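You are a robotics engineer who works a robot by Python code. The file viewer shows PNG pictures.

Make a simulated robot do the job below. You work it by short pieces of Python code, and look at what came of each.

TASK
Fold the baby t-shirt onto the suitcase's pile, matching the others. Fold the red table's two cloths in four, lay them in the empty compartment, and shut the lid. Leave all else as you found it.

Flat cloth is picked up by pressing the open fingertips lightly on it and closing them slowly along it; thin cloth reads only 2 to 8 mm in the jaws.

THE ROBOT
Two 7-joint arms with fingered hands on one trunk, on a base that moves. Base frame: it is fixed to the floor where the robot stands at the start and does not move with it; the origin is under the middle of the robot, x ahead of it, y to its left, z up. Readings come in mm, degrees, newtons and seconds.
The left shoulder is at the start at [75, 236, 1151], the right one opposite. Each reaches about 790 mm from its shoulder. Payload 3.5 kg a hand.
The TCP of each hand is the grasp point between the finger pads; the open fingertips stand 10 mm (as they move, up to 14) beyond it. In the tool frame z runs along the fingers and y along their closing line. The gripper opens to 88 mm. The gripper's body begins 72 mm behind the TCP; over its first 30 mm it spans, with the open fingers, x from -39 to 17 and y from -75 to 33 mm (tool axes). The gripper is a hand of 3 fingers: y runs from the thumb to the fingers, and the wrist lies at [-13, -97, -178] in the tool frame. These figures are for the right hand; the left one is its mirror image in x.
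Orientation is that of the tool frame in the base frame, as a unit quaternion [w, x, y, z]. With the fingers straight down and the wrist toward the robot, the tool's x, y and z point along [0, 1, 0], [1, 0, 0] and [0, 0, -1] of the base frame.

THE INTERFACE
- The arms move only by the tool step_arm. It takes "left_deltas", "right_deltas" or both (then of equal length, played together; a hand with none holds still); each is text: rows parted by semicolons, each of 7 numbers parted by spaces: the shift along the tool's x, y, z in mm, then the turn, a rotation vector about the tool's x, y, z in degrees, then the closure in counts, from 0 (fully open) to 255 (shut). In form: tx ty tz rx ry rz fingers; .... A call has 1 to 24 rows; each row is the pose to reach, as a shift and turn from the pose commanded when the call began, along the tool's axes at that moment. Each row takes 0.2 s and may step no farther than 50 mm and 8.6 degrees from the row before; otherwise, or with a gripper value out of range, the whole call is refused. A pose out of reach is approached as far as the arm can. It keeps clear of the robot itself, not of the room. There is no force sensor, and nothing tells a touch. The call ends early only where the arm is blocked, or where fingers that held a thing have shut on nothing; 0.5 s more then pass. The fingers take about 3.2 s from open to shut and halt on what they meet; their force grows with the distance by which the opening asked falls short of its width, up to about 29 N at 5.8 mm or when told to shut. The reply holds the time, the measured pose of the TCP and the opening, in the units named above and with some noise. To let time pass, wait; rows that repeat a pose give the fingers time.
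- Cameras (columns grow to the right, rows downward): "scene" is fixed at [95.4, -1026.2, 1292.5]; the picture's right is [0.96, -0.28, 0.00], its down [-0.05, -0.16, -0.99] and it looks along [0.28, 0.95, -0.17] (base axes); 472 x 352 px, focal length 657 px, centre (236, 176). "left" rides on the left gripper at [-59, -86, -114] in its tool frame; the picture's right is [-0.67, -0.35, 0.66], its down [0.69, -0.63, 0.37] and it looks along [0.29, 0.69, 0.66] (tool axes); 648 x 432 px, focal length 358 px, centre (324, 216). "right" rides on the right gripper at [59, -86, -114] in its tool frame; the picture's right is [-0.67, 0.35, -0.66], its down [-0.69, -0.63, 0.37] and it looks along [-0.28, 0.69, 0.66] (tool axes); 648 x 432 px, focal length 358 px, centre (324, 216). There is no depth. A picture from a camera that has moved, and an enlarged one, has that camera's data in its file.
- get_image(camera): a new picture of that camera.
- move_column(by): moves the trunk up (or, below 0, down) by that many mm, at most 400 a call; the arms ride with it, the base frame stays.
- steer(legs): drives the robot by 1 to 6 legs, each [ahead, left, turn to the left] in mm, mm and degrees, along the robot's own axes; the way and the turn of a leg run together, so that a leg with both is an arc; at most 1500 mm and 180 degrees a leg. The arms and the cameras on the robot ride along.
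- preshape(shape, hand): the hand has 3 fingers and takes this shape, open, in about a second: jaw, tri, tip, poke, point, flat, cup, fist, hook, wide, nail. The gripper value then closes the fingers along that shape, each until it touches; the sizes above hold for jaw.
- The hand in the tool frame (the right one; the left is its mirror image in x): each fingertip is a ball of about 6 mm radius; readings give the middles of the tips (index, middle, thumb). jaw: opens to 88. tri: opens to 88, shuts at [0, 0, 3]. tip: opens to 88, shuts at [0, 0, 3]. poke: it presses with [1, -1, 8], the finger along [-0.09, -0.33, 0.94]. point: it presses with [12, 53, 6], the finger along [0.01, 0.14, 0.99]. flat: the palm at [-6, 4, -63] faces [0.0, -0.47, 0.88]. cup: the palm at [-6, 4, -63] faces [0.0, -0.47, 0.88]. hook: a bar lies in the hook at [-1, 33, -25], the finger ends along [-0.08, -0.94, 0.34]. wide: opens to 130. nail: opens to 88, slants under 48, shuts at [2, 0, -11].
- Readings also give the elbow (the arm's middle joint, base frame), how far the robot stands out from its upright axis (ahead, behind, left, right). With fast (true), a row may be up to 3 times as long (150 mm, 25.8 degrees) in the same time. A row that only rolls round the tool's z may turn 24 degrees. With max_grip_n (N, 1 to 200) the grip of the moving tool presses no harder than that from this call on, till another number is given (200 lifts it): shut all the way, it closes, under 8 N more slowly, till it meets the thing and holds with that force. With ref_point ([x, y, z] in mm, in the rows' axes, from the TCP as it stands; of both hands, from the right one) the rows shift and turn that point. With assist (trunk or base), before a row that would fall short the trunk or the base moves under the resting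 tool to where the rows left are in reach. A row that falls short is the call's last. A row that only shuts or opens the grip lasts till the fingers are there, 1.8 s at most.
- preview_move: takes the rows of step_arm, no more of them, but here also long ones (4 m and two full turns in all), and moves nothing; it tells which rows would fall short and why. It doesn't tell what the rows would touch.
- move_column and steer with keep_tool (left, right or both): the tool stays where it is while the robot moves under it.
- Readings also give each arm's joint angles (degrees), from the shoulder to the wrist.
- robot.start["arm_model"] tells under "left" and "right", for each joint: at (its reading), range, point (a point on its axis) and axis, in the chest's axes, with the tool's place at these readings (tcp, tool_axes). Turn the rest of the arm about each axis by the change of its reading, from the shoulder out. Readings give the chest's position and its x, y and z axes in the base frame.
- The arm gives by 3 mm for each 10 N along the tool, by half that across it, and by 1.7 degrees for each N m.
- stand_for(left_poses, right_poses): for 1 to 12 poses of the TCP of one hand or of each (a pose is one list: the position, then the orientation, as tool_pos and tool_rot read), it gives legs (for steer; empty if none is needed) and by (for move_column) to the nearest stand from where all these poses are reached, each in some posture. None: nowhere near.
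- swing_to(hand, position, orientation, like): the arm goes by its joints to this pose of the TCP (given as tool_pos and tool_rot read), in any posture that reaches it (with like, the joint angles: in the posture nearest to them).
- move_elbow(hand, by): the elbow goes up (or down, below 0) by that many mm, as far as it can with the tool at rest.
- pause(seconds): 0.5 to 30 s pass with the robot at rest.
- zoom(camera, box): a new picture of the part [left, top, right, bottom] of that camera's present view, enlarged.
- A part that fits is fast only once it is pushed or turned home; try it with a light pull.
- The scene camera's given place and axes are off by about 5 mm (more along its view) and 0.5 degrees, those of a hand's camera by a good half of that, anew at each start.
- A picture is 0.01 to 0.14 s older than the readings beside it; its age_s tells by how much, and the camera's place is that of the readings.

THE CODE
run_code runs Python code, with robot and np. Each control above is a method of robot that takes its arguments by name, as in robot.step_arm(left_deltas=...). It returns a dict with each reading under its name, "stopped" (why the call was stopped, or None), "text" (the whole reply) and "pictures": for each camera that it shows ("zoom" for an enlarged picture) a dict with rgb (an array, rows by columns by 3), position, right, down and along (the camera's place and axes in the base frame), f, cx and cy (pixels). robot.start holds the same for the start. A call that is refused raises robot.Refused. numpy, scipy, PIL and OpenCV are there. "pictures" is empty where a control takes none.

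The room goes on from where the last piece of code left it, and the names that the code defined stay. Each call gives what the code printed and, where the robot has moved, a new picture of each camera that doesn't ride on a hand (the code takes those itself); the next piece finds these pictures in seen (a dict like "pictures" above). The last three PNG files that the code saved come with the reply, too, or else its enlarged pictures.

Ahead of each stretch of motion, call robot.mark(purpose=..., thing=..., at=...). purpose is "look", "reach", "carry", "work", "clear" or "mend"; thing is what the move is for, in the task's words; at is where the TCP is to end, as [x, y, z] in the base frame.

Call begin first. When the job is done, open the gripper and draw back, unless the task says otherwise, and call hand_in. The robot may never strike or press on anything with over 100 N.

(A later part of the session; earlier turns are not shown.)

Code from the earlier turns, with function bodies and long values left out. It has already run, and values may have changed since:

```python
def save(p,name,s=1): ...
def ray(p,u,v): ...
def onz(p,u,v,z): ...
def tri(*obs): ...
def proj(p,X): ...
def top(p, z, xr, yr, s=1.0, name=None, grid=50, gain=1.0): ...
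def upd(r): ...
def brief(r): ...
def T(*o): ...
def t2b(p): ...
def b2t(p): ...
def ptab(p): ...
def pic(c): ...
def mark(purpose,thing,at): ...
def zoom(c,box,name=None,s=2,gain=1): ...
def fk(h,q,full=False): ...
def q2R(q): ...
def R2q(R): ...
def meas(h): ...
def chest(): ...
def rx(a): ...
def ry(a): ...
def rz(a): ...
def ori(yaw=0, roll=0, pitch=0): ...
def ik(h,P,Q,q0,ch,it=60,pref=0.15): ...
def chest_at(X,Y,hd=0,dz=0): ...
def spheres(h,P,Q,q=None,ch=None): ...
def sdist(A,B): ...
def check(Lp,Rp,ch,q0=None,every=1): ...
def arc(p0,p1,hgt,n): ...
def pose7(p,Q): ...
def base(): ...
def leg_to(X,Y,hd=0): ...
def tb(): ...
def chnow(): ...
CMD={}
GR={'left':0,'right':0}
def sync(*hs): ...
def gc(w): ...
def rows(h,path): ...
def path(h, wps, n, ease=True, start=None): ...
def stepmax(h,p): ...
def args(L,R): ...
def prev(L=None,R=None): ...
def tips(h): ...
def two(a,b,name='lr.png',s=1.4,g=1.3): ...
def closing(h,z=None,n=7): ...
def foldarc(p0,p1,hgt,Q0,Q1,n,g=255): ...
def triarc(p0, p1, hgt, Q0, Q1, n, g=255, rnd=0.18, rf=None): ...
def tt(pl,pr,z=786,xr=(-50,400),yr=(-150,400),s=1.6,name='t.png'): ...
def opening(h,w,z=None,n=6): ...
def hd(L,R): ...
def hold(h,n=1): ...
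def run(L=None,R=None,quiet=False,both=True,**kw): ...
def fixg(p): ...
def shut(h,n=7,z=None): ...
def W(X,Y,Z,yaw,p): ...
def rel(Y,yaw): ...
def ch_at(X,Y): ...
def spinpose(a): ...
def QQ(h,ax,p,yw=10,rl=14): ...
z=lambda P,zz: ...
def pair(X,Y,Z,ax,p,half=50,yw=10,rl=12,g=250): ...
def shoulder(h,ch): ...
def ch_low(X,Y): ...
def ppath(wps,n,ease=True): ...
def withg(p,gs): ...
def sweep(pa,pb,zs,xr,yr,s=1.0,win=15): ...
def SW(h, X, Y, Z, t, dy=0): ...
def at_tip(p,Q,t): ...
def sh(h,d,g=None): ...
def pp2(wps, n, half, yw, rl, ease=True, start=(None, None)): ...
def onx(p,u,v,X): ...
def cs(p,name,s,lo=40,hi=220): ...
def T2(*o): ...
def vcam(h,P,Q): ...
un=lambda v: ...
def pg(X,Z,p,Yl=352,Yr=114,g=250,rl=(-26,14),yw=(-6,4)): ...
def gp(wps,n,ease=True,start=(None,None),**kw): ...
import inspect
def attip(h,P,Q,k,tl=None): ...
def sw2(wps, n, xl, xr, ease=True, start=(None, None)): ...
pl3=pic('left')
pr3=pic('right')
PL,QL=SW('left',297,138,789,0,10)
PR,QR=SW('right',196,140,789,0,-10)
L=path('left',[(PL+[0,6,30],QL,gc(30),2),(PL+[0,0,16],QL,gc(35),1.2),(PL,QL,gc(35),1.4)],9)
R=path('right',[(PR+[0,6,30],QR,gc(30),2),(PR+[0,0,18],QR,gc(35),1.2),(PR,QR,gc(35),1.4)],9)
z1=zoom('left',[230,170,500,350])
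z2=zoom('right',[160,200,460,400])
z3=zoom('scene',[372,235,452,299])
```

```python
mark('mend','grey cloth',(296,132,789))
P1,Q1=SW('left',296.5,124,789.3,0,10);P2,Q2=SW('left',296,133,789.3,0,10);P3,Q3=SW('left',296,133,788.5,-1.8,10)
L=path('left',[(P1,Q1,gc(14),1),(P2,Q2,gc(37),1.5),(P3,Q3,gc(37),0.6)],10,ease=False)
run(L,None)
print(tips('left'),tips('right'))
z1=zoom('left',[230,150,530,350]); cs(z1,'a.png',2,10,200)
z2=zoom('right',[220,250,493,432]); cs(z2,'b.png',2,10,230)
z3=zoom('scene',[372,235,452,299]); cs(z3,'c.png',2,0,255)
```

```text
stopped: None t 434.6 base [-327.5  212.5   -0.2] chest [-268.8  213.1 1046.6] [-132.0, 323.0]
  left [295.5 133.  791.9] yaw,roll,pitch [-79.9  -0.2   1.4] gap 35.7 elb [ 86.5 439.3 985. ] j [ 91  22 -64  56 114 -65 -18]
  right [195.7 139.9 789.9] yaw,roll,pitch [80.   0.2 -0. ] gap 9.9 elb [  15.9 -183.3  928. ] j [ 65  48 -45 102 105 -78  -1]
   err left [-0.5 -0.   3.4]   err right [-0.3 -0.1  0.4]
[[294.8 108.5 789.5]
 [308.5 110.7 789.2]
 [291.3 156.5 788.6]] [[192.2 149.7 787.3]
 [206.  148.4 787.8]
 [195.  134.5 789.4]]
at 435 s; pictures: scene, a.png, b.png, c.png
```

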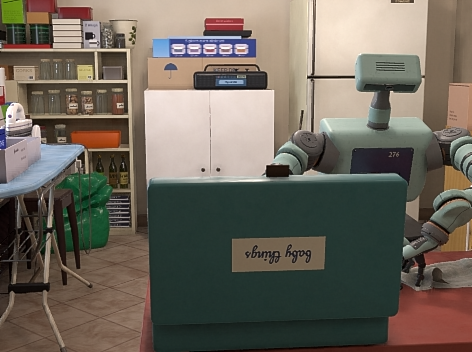

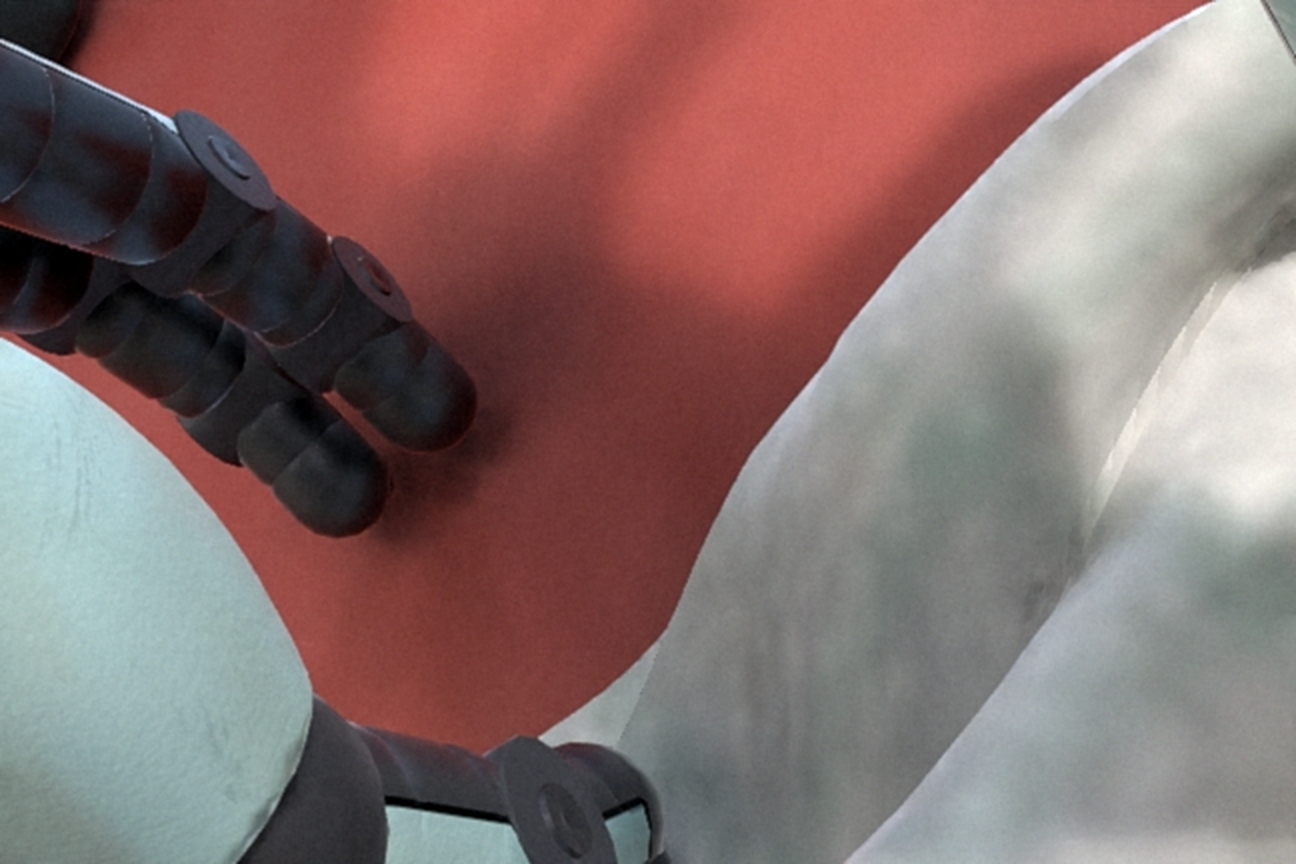

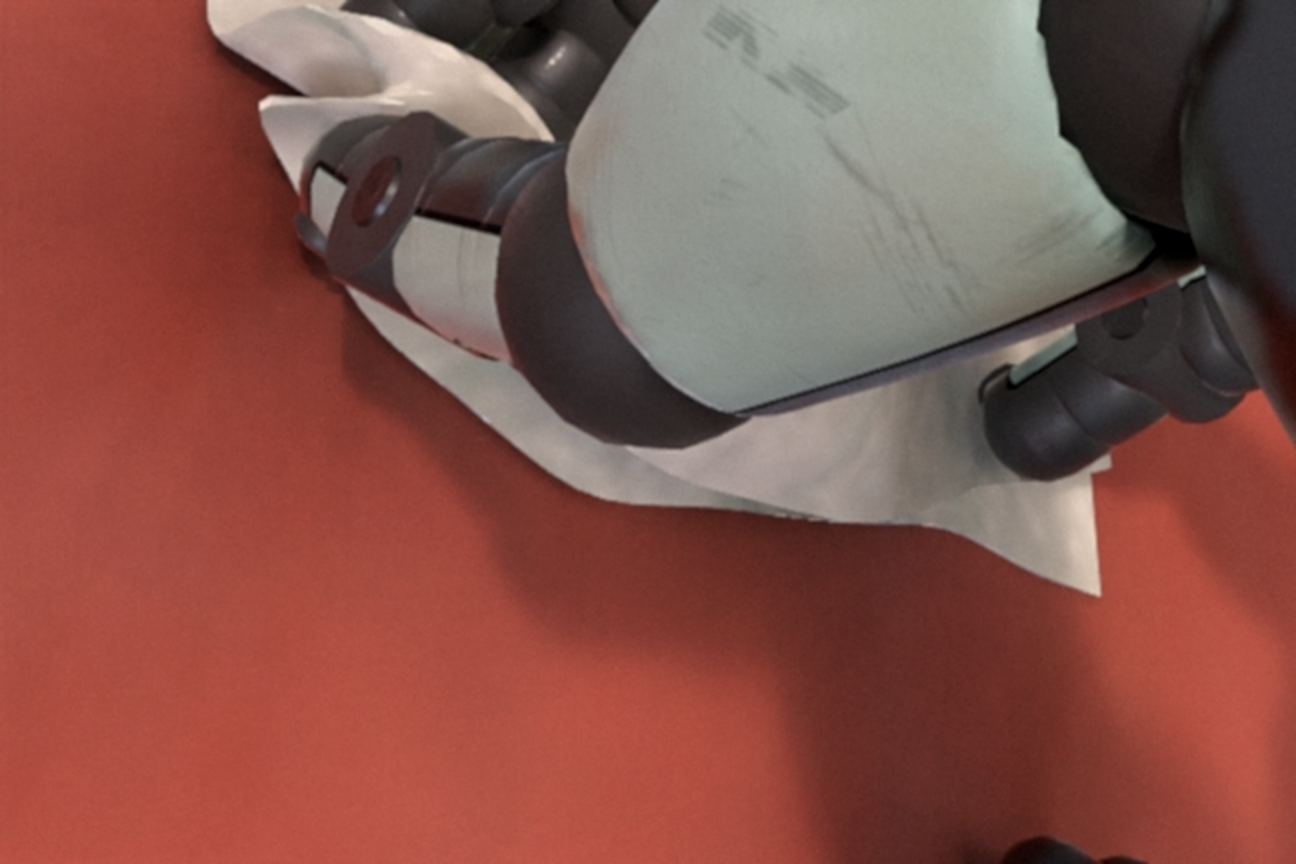

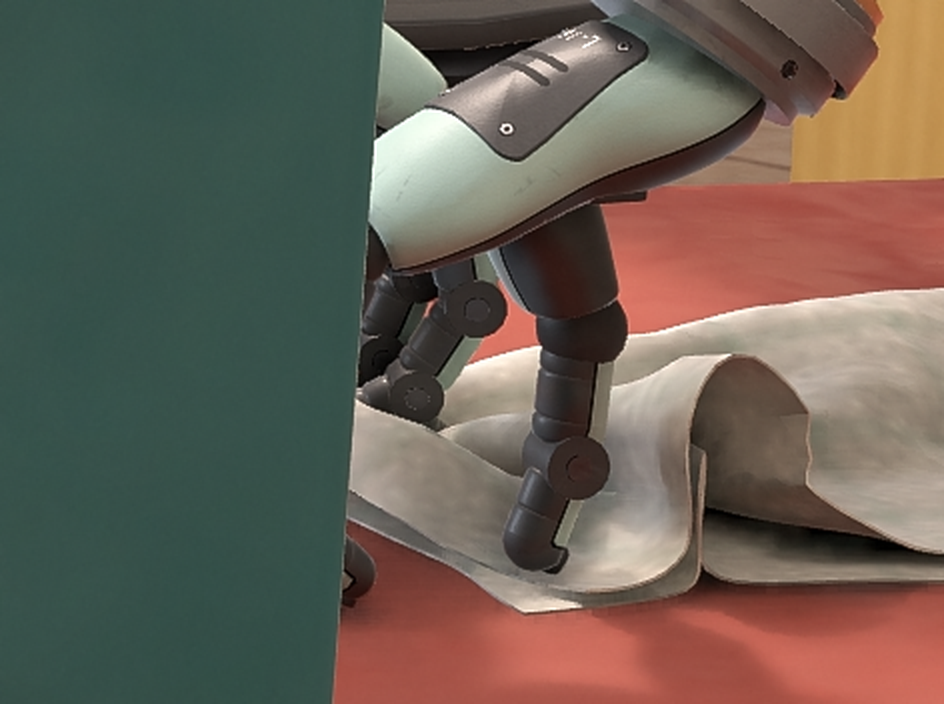

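```python
mark('mend','grey cloth',(298,125,803))
P1,Q1=SW('left',299,93,790.8,-3,10);P2,Q2=SW('left',299,95,801,-2,10);P3,Q3=SW('left',298,126,808,-0.5,10)
L=path('left',[(P1,Q1,None,1)],6)
L2=path('left',[(P2,Q2,None,1),(P3,Q3,None,1.5)],5,start=(P1,Q1,GR['left']))
run(L+L2,None)
print(tips('left'),tips('right'))
pl3=pic('left');pr3=pic('right')
z1=zoom('left',[230,150,560,400]); cs(z1,'a.png',2,10,200)
z3=zoom('scene',[372,235,472,305]); cs(z3,'c.png',2,0,255)
tt(pl3,pr3,784,(130,380),(70,440),2.2)
```

```text
stopped: None t 437.1 base [-327.5  212.5   -0.2] chest [-267.6  212.9 1046.8] [-132.0, 323.0]
  left [297.8 125.3 808.1] yaw,roll,pitch [-79.9   0.    0.6] gap 35.0 elb [ 88.  431.4 998. ] j [ 94  21 -65  54 115 -67 -17]
  right [196.1 139.6 789.8] yaw,roll,pitch [80.   0.2 -0. ] gap 9.9 elb [  16.1 -184.3  929. ] j [ 65  48 -45 102 105 -78  -1]
   err left [-0.2 -0.7  0.1]   err right [ 0.1 -0.4  0.3]
[[297.1 100.8 805.4]
 [310.8 103.1 805.2]
 [293.6 148.9 805.1]] [[192.7 149.4 787.2]
 [206.5 148.  787.7]
 [195.3 136.  790. ]]
at 437 s; pictures: scene, a.png, c.png, t.png
```

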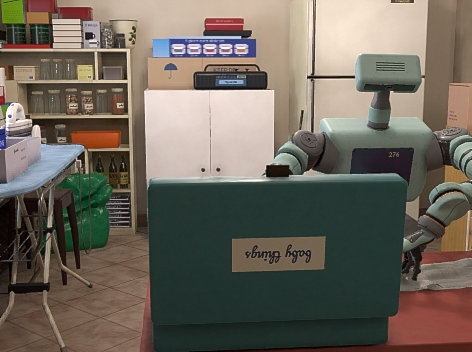

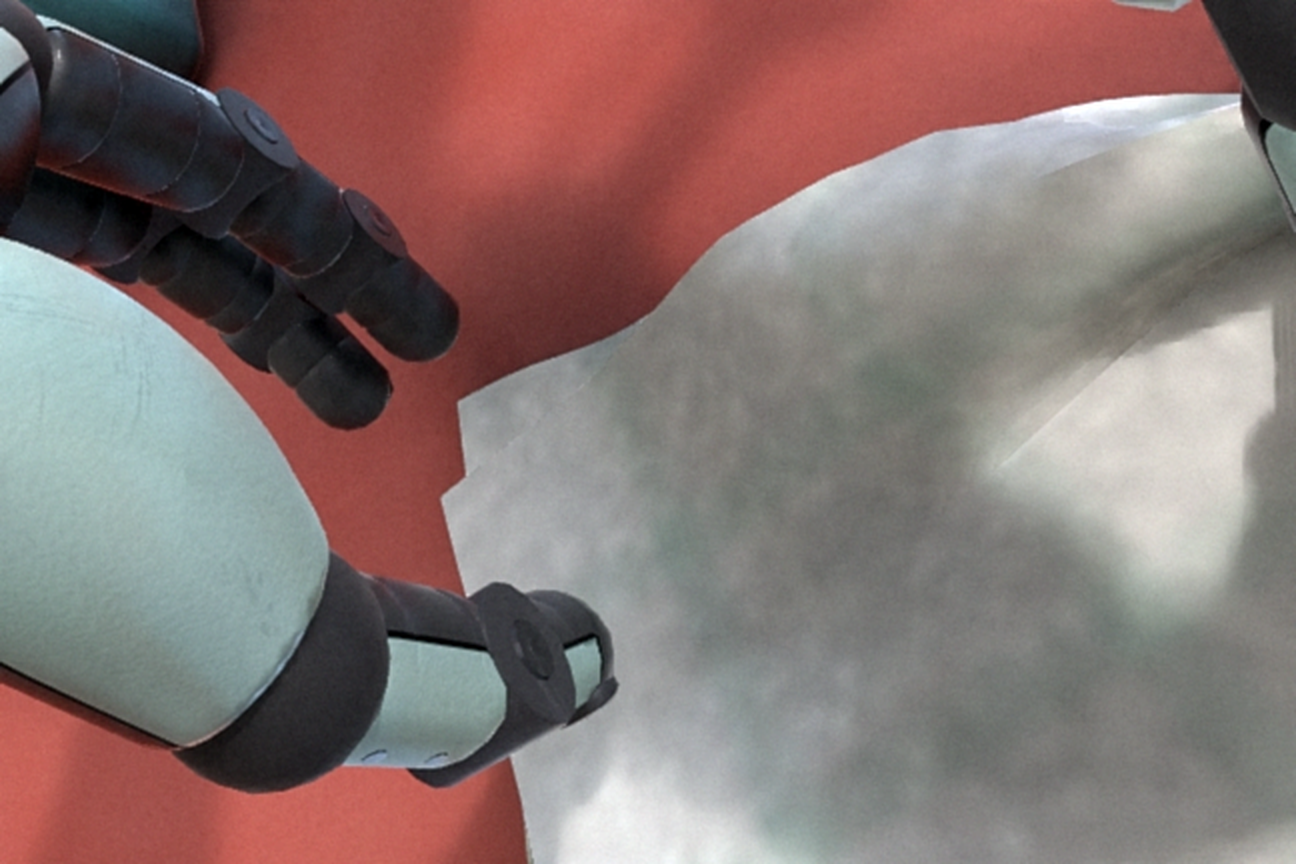

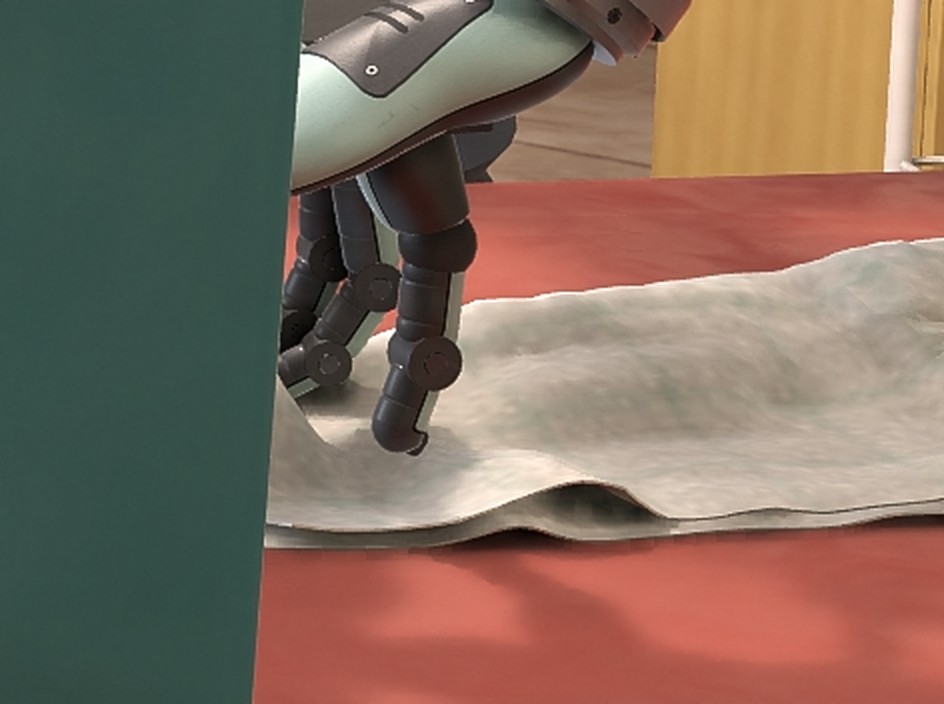

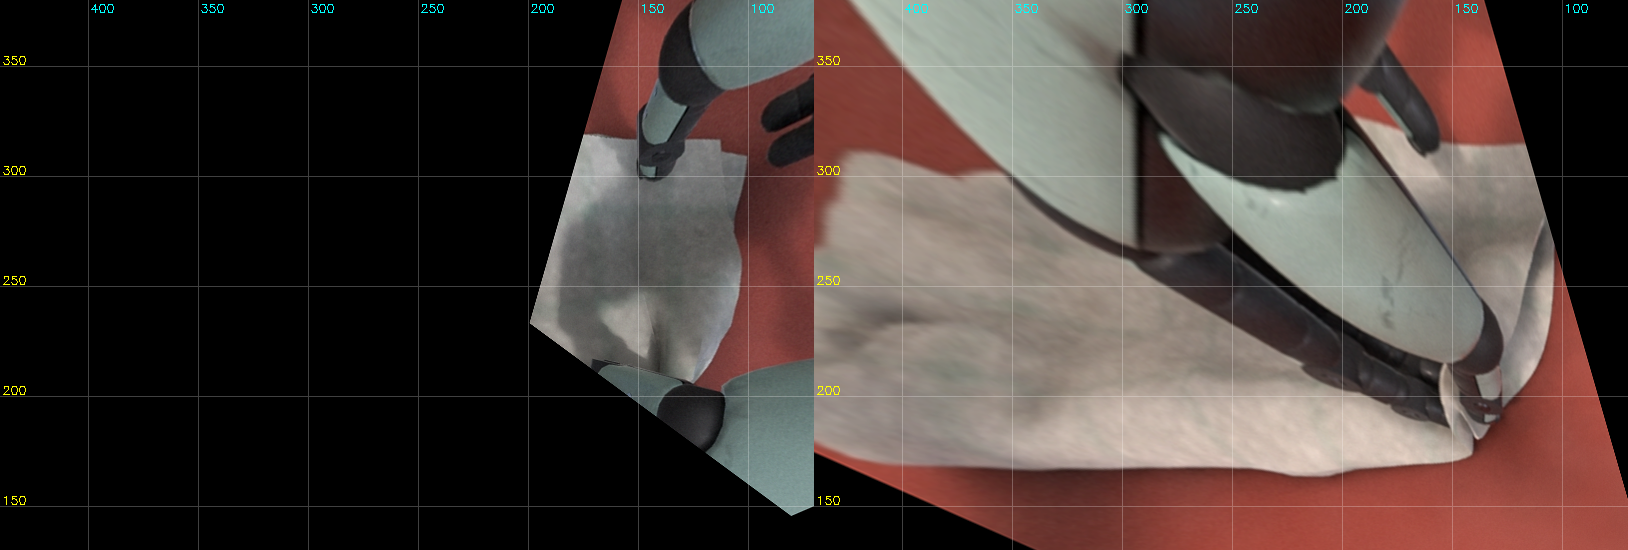

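```python
mark('mend','grey cloth',(292,131,788))
P1,Q1=SW('left',292,131,787.6,-0.2,10)
L=path('left',[(P1+[0,0,9],Q1,gc(36),1),(P1,Q1,gc(36),1)],4)
L+=[(P1+[0,d_,0],Q1,gc(w_)) for d_,w_ in [(0,36),(1,31),(2,26),(3,21)]]
run(L,None,max_grip_n=12)
print(tips('left'),tips('right'))
z1=zoom('left',[230,170,500,350]); cs(z1,'a.png',2,10,200)
z3=zoom('scene',[372,235,452,299]); cs(z3,'c.png',2,0,255)
```

```text
stopped: None t 439.2 base [-327.5  212.5   -0.2] chest [-268.1  212.6 1046.7] [-132.0, 323.0]
  left [291.1 133.2 788.9] yaw,roll,pitch [-80.    0.    0.2] gap 17.9 elb [ 86.1 441.2 987. ] j [ 91  22 -66  57 113 -65 -16]
  right [196.  139.5 789.9] yaw,roll,pitch [80.   0.2 -0. ] gap 8.7 elb [  15.9 -183.3  929. ] j [ 65  48 -45 102 105 -78  -1]
   err left [-0.9 -0.8  1.3]   err right [-0.  -0.5  0.4]
[[286.9 122.7 788.3]
 [301.7 121.2 786.5]
 [290.  136.6 789.9]] [[194.1 148.4 786.5]
 [207.5 147.1 786.9]
 [195.1 135.9 790.1]]
at 440 s; pictures: scene, a.png, c.png
```

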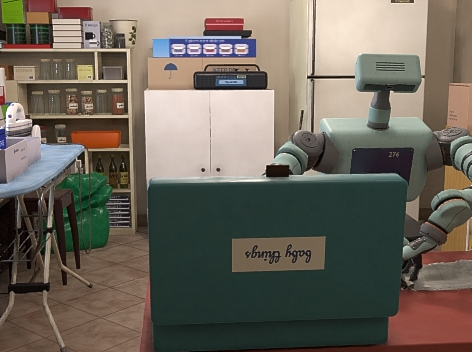

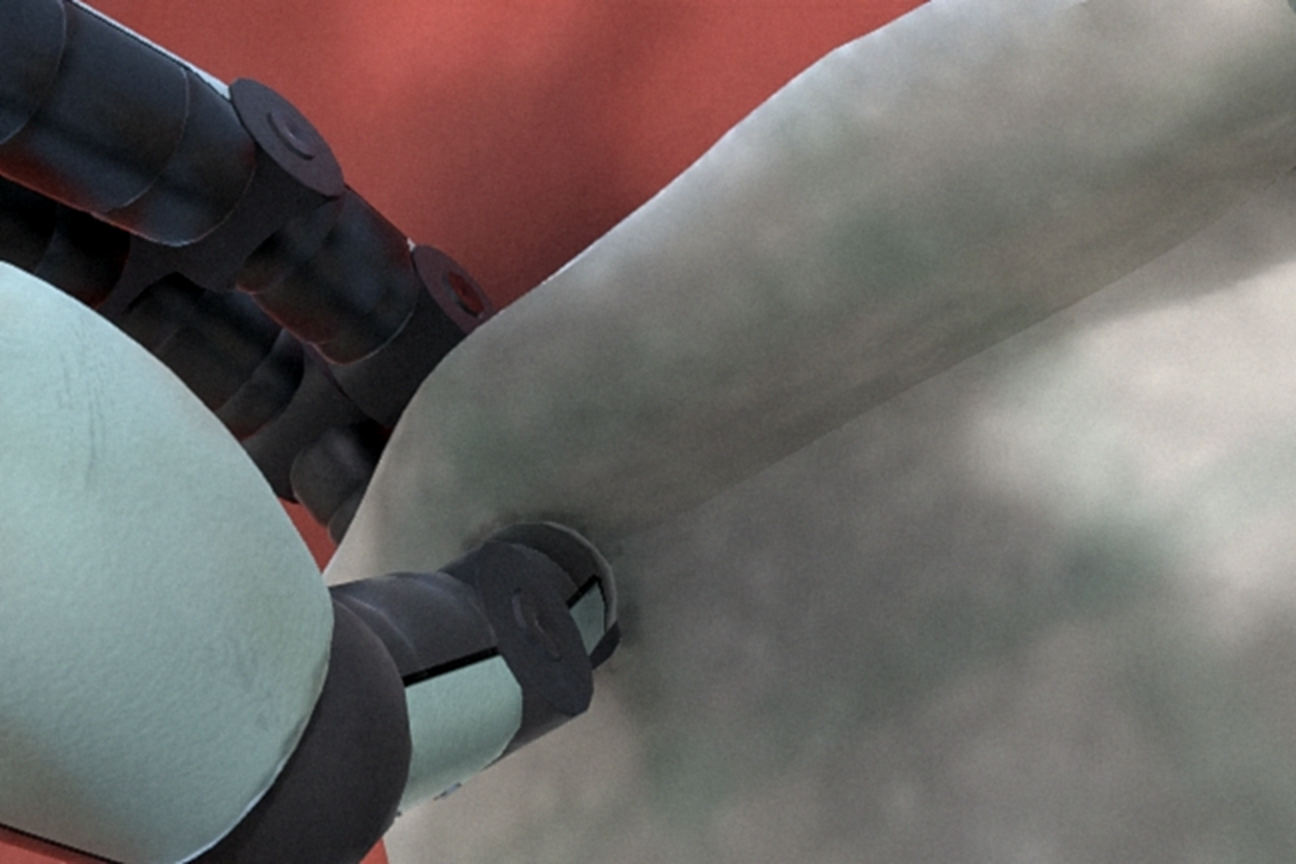

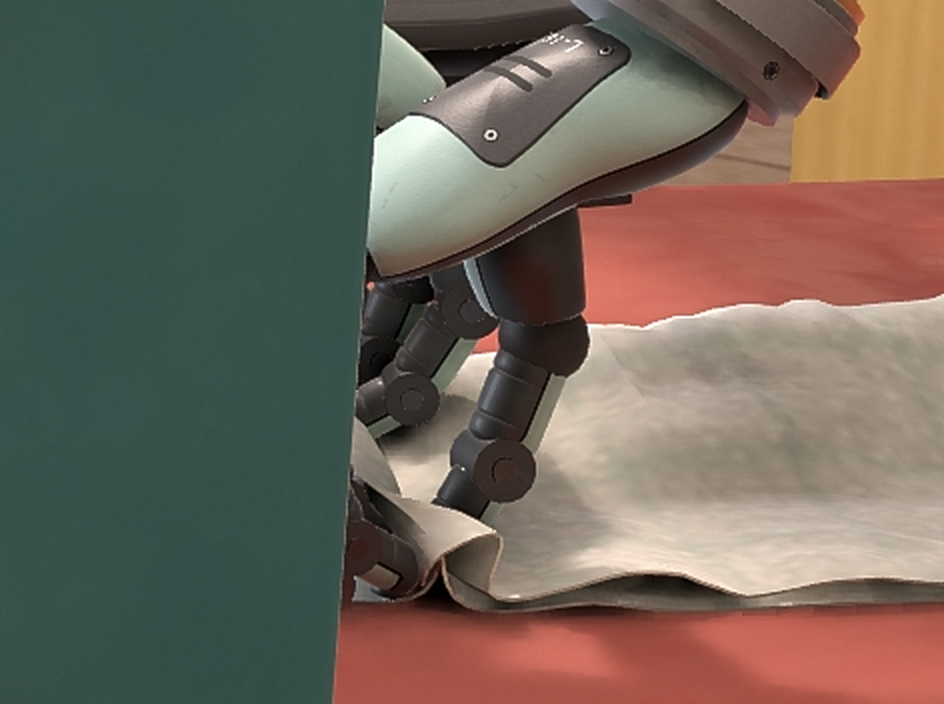

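```python
mark('work','grey cloth',(292,134,789))
L=withg(CMD['left'],[215,235,250,250,250])
run(L,None,max_grip_n=10)
mark('work','grey cloth',(292,163,838))
L=path('left',[(*SW('left',292,139,808,0,10),250,1),(*SW('left',292,161,838,0,10),250,1.3)],7)
R=path('right',[(*SW('right',195,146,808,0,-10),250,1),(*SW('right',193,169,838,0,-10),250,1.3)],7)
run(L,R)
pl3=pic('left');pr3=pic('right')
cs(pl3,'a.png',2,10,200);cs(pr3,'b.png',2,20,240)
z2=zoom('scene',[372,220,472,300]); cs(z2,'c.png',2,0,255)
```

```text
stopped: None t 440.9 base [-327.5  212.5   -0.2] chest [-268.3  212.7 1046.8] [-132.0, 323.0]
  left [291.2 133.5 789.5] yaw,roll,pitch [-80.    0.    0.2] gap 10.3 elb [ 86.1 441.2 987. ] j [ 91  22 -66  57 113 -65 -16]
  right [196.  139.6 790.1] yaw,roll,pitch [79.9  0.2 -0. ] gap 7.2 elb [  15.9 -183.3  929. ] j [ 65  48 -45 102 105 -78  -1]
   err left [-0.8 -0.5  1.9]   err right [ 0.  -0.4  0.6]
stopped: None t 442.9 base [-327.5  212.5   -0.2] chest [-267.   212.7 1046.6] [-132.0, 323.0]
  left [291.8 160.6 837.7] yaw,roll,pitch [-80.    0.    0.2] gap 10.3 elb [  90.3  472.6 1011. ] j [ 94  29 -64  65 117 -70 -12]
  right [193.2 168.3 837.8] yaw,roll,pitch [80.   0.1 -0.1] gap 6.8 elb [  38.4 -167.8  956. ] j [ 73  47 -47 104 108 -81   7]
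   err left [-0.2 -0.4 -0.3]   err right [ 0.2 -0.7 -0.2]
at 443 s; pictures: scene, a.png, b.png, c.png
```

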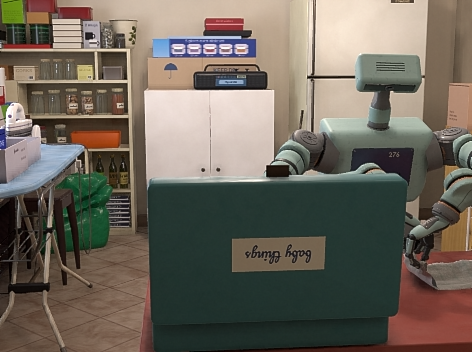

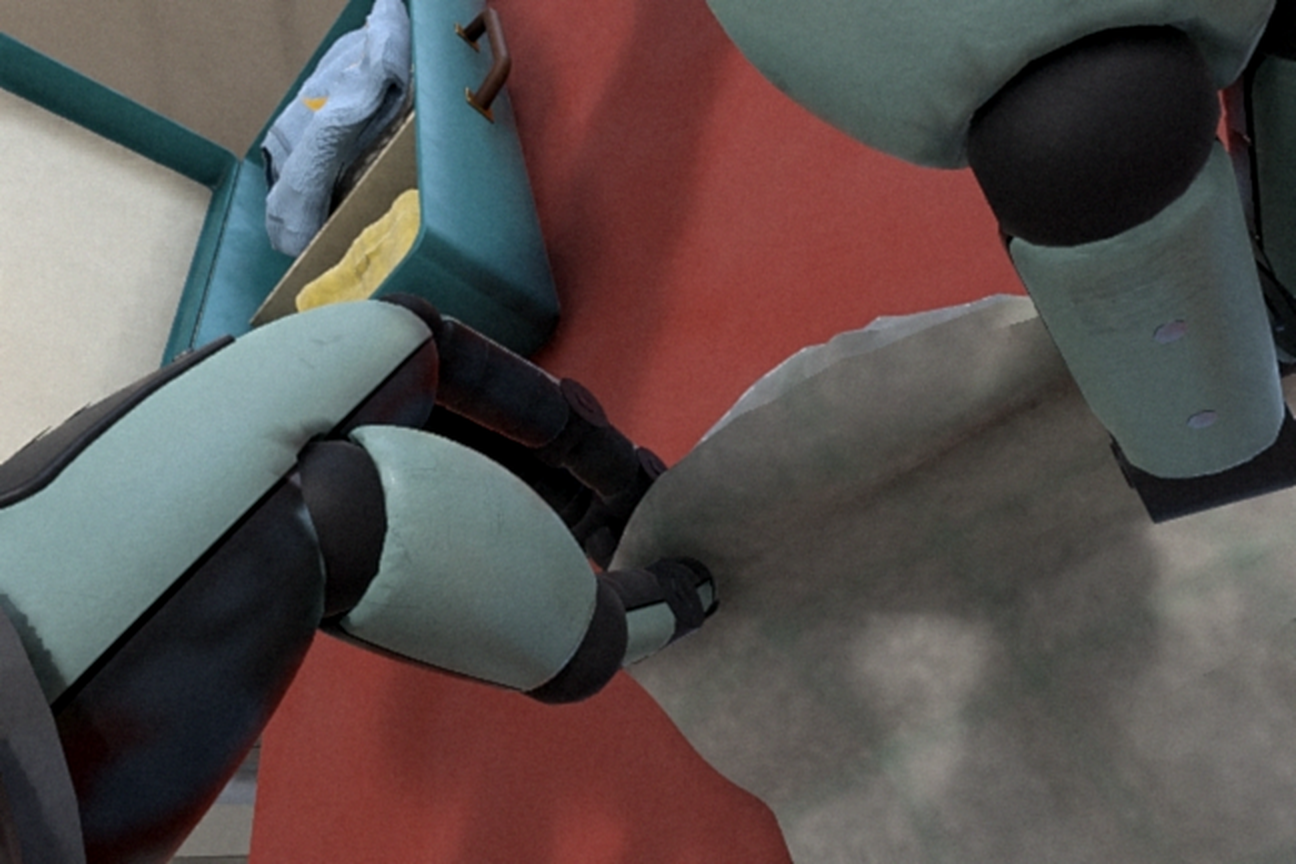

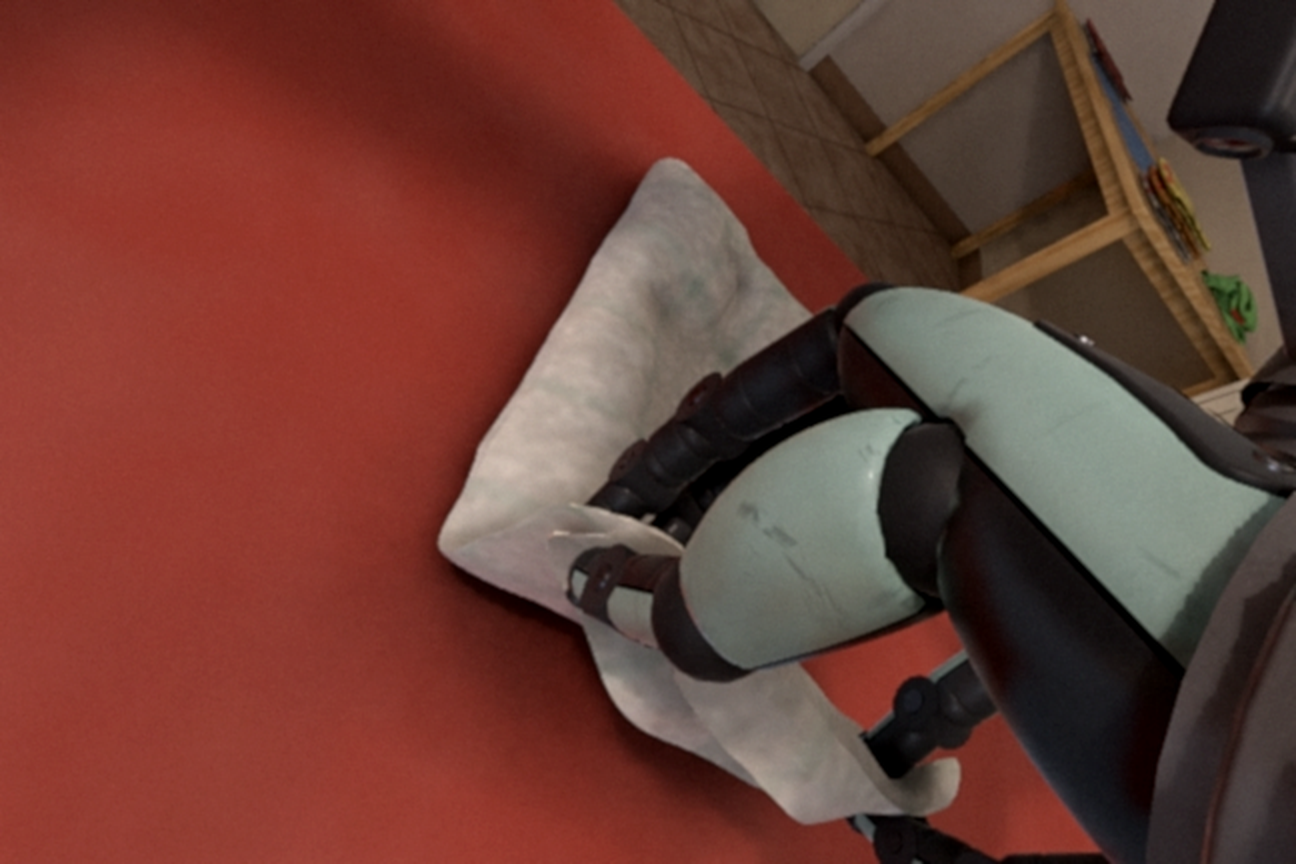

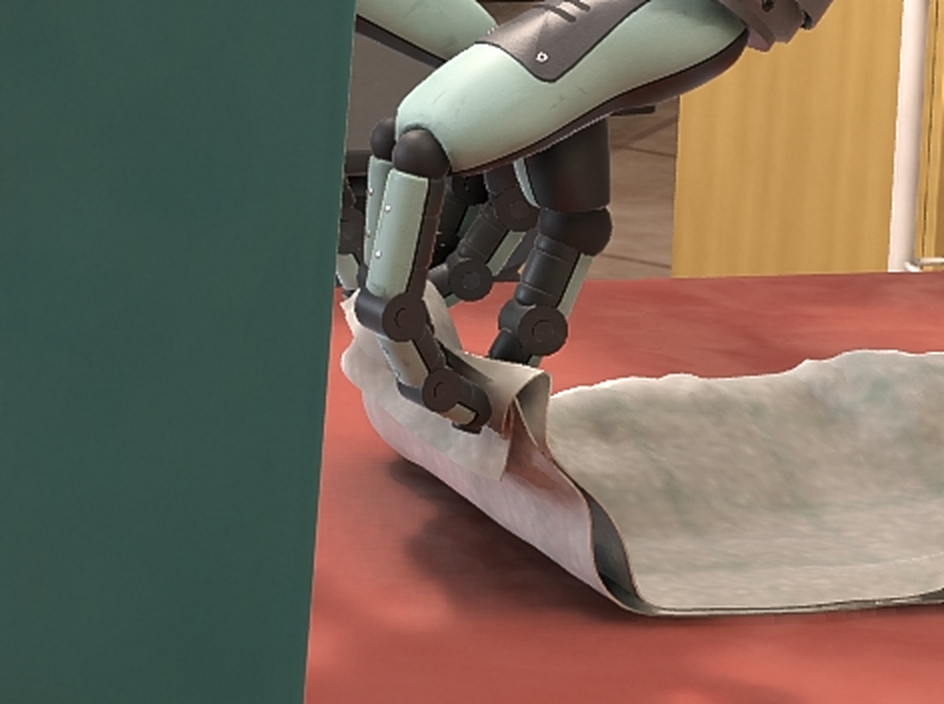

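```python
for uv,zz in [((670,158),795),((440,545),788),((485,435),788),((560,320),790),((640,185),790)]:
    print(uv,onz(pr3,uv[0]/2,uv[1]/2,zz))
mark('work','grey cloth',(288,245,872))
L=path('left',[(*SW('left',291,195,862,-3,10),250,1),(*SW('left',289,240,873,-8,10),250,1)],6)
R=path('right',[(*SW('right',191,201,862,-3,-10),250,1),(*SW('right',189,245,873,-8,-10),250,1)],6)
print(stepmax('left',L),stepmax('right',R),hd(L,R))
run(L,R)
pl4=pic('left');pr4=pic('right')
cs(pl4,'a.png',2,10,200);cs(pr4,'b.png',2,20,240)
z2=zoom('scene',[372,220,472,300]); cs(z2,'c.png',2,0,255)
```

```text
(670, 158) [184.7 383.1 795. ]
(440, 545) [170.6 175.  788. ]
(485, 435) [168.3 210.6 788. ]
(560, 320) [172.9 264.4 790. ]
(640, 185) [179.1 358.4 790. ]
(np.float64(18.653115845093936), np.float64(2.125)) (np.float64(18.117673761018814), np.float64(2.125)) 35
stopped: None t 445.3 base [-327.5  212.5   -0.2] chest [-266.6  213.6 1045.7] [-132.0, 323.0]
  left [288.5 240.3 873.2] yaw,roll,pitch [-80.2  -1.4   7.8] gap 10.3 elb [  71.1  556.5 1010. ] j [ 88  44 -57  77 125 -70 -17]
  right [188.9 244.7 872.6] yaw,roll,pitch [79.9 -1.4 -7.9] gap 6.8 elb [  81.5  -90.2 1002. ] j [ 89  36 -55  96 108 -89  21]
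   err left [-0.5  0.3  0.2]   err right [-0.1 -0.3 -0.4]
at 445 s; pictures: scene, a.png, b.png, c.png
```

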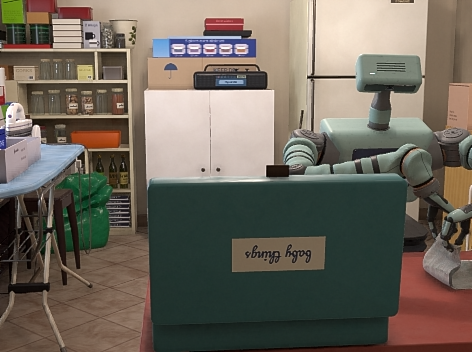

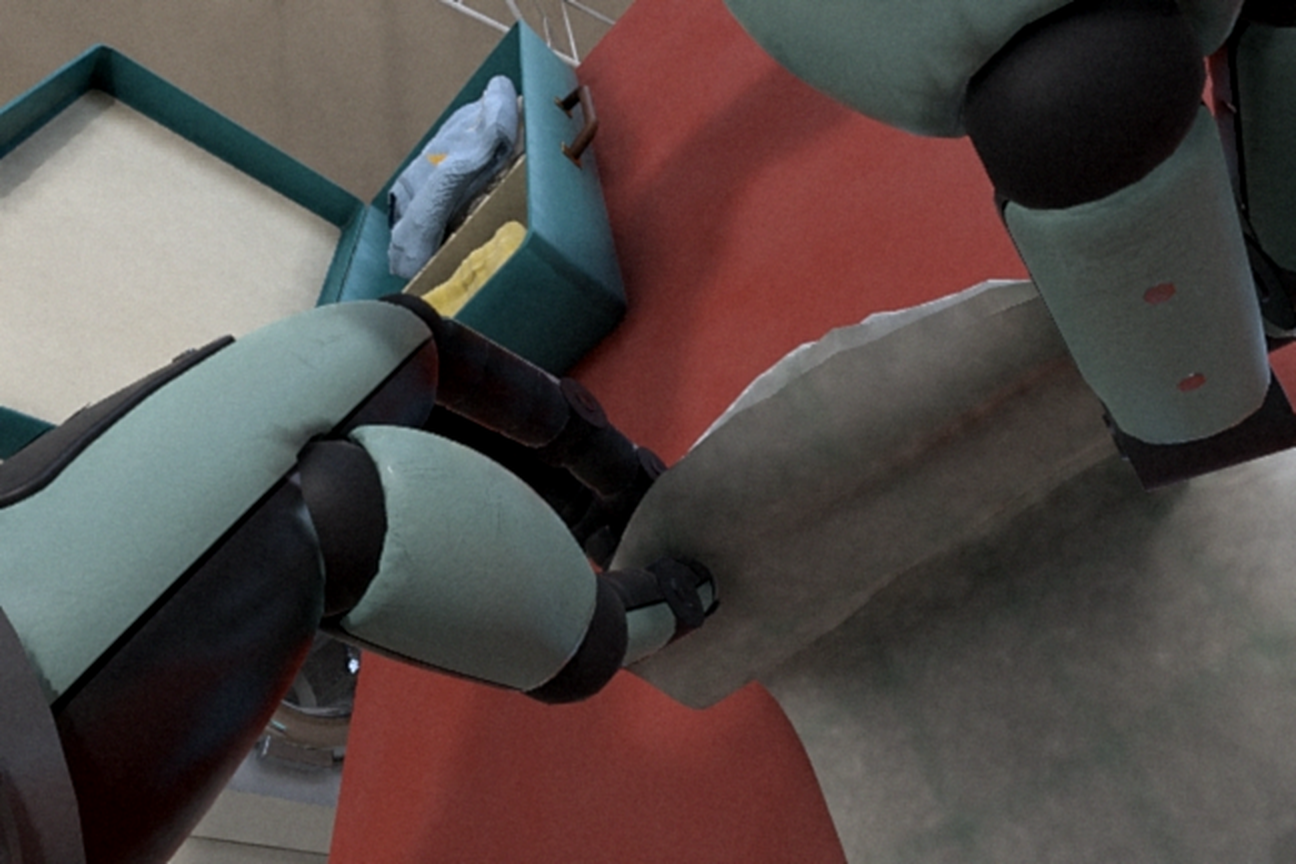

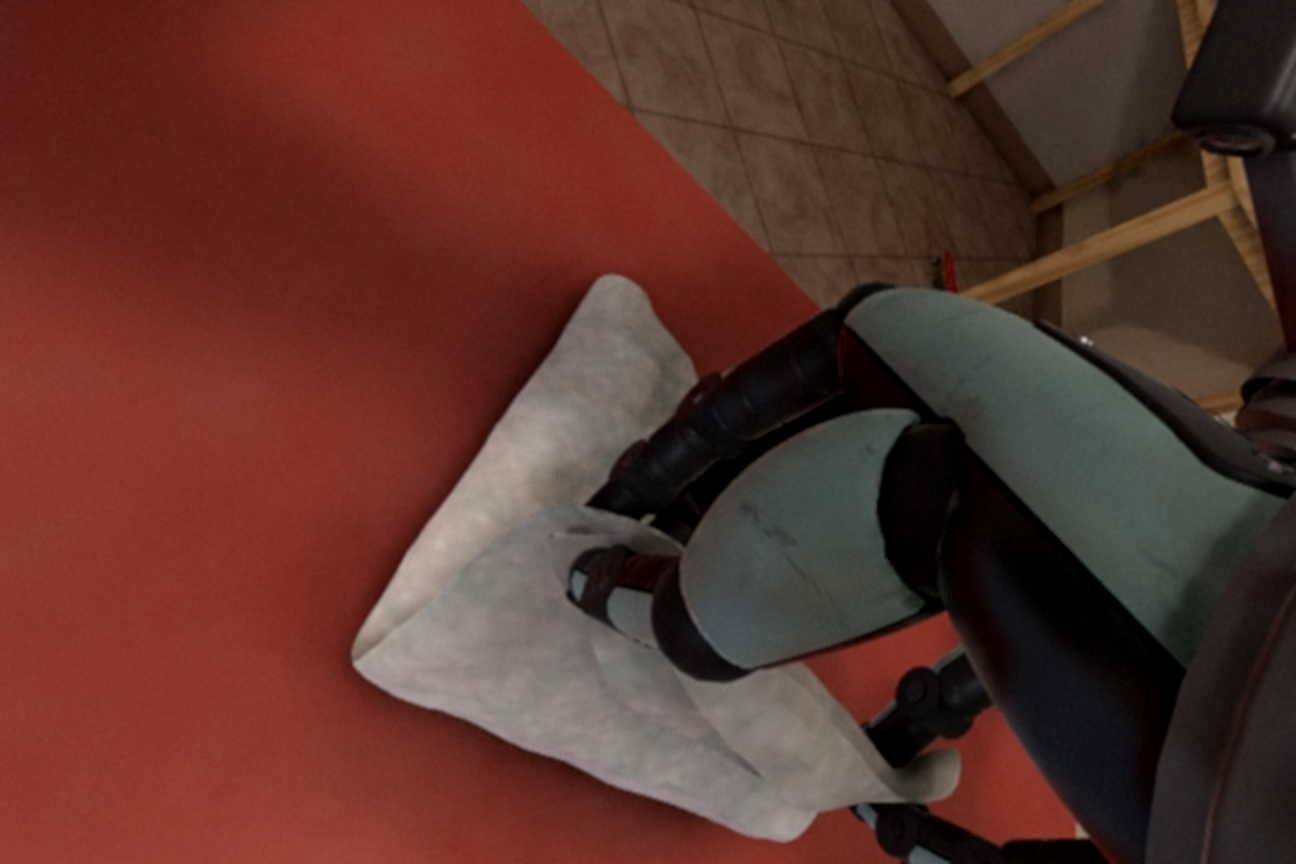

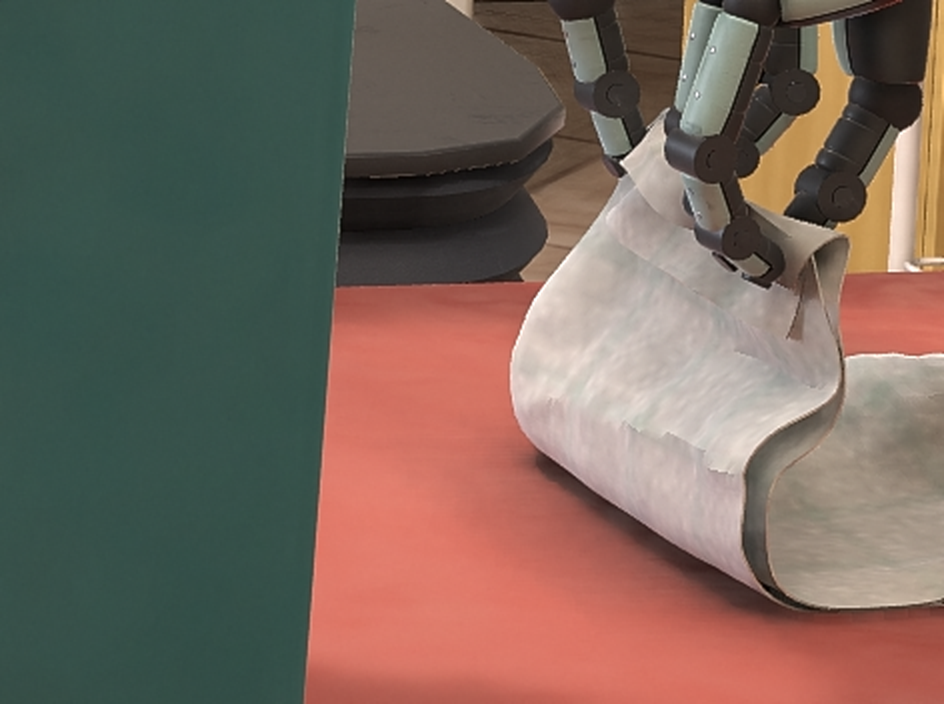

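```python
T((pr3,670,158),(pr4,612,274))
for uv,zz in [((612,274),795),((592,287),788),((545,365),788),((490,440),788),((425,530),788),((360,635),790),((650,300),795),((692,360),792)]:
    print(uv,onz(pr4,uv[0]/2,uv[1]/2,zz))
for uv in [(765,685),(810,760),(846,860)]: print('far',onz(pl4,uv[0]/2,uv[1]/2,783))
tt(pl4,pr4,786,(130,380),(170,440),2.5)
```

```text
[183.3 379.3 796.9] [0.6, 0.6]
(612, 274) [183.2 381.1 795. ]
(592, 287) [180.8 375.4 788. ]
(545, 365) [178.9 332.  788. ]
(490, 440) [174.5 294.6 788. ]
(425, 530) [170.4 257.5 788. ]
(360, 635) [168.5 222.9 790. ]
(650, 300) [202.6 384.3 795. ]
(692, 360) [232.7 377.4 792. ]
far [326.5 223.4 783. ]
far [318.7 250.2 783. ]
far [316.9 276.8 783. ]
at 445 s; pictures: t.png
```

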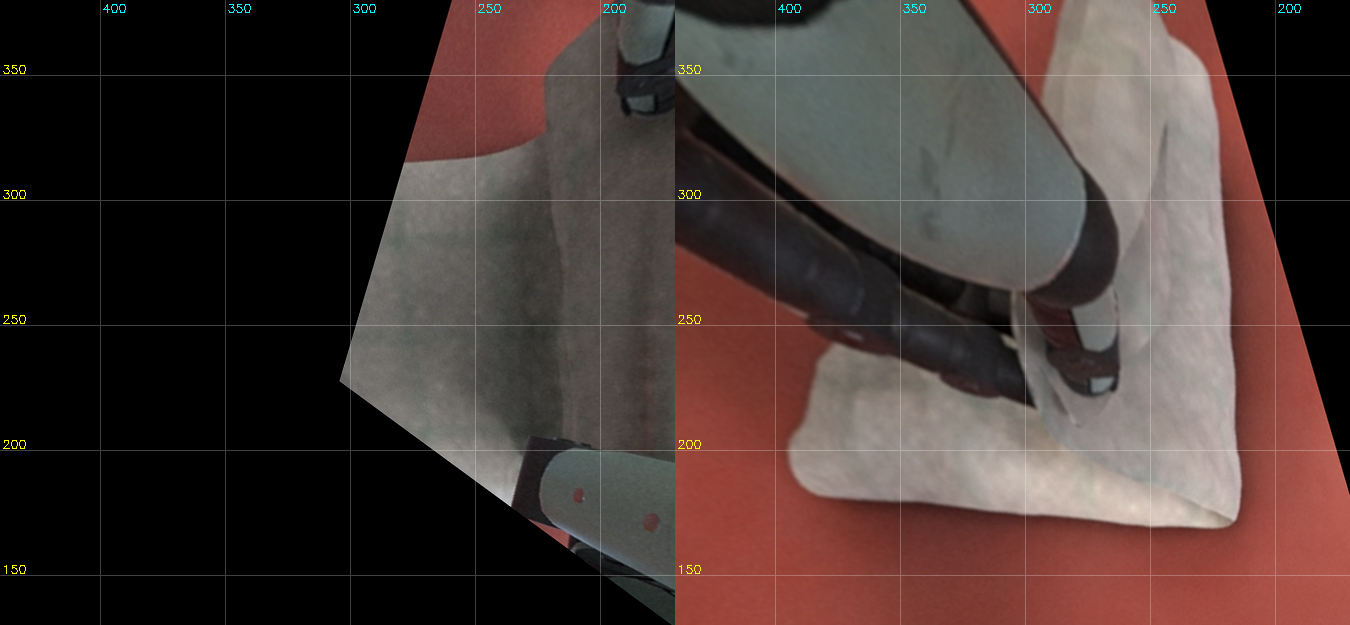

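```python
mark('work','grey cloth',(299,333,812))
L=path('left',[(*SW('left',292,272,882,-15,10),250,1),(*SW('left',296,303,864,-25,10),250,1.1),(*SW('left',298,324,836,-34,10),250,1.1),(*SW('left',299,333,813,-40,10),250,1)],13)
R=path('right',[(*SW('right',193,275,882,-15,-10),250,1),(*SW('right',198,306,865,-25,-10),250,1.1),(*SW('right',200,326,839,-33,-10),250,1.1),(*SW('right',201,335,818,-38,-10),250,1)],13)
print(stepmax('left',L),stepmax('right',R),hd(L,R))
check(L,R,chnow(),every=4); prev(L,R)
```

```text
(np.float64(14.600394514221023), np.float64(3.7793944929440544)) (np.float64(14.469472936086113), np.float64(3.7793944929440544)) 36
0 l e0 q[ 79  38 -39  76 117 -84 -11] mg47 el[ 69 544 958] | r e0 q[ 92  35 -58  95 109 -89  21] mg49 el[  90  -82 1009] | d36
4 l e0 q[ 68  34 -19  76 118 -94 -16] mg46 el[ 47 547 906] | r e0 q[101  25 -64  81 113 -96  25] mg48 el[  98  -13 1037] | d37
8 l e0 q[  58   25    0   69  122 -102  -28] mg42 el[ 19 530 854] | r e0 q[ 105    9  -68   61  113 -105   24] mg32 el[  83   74 1032] | d36
12 l e0 q[  57   20    9   63  123 -107  -33] mg41 el[ 12 511 839] | r e0 q[ 105    1  -69   49  110 -109   22] mg24 el[  67  111 1021] | d37
every row is in reach
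left fingertips at the last pose, as now bent (base frame): [[1072.0, 239.0, 817.0], [1069.0, 226.0, 817.0], [1081.0, 236.0, 810.0]]
right fingertips at the last pose, as now bent (base frame): [[1106.0, 333.0, 809.0], [1101.0, 319.0, 811.0], [1096.0, 332.0, 819.0]]
at 445 s; pictures: scene
```

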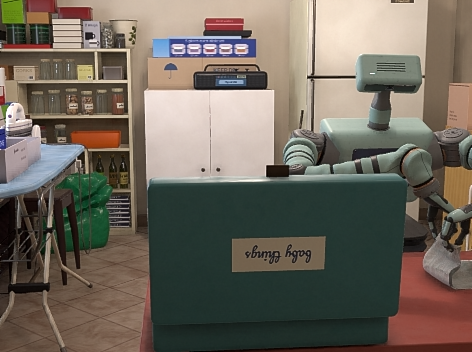

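```python
run(L,R)
pl5=pic('left');pr5=pic('right')
cs(pl5,'a.png',2,10,200);cs(pr5,'b.png',2,20,240)
z2=zoom('scene',[392,235,472,295]); cs(z2,'c.png',2,0,255)
print(tips('left'),tips('right'))
```

```text
stopped: None t 448.8 base [-327.5  212.5   -0.2] chest [-267.1  215.  1046.3] [-132.0, 323.0]
  left [299.5 332.7 812.7] yaw,roll,pitch [-77.3  -8.1  39.2] gap 10.3 elb [ 10.8 583.6 889. ] j [ 60  39 -25  63 146 -81 -50]
  right [201.4 334.  818. ] yaw,roll,pitch [ 77.7  -7.6 -37.5] gap 6.8 elb [  64.7  108.2 1032. ] j [ 106    2  -72   50  113 -106   21]
   err left [ 0.5 -0.3 -0.3]   err right [ 0.4 -1.   0. ]
[[295.7 325.2 816.5]
 [310.4 326.  816.8]
 [297.5 335.2 810.6]] [[197.9 339.5 810.6]
 [212.8 338.1 811. ]
 [200.5 330.3 819.9]]
at 449 s; pictures: scene, a.png, b.png, c.png
```

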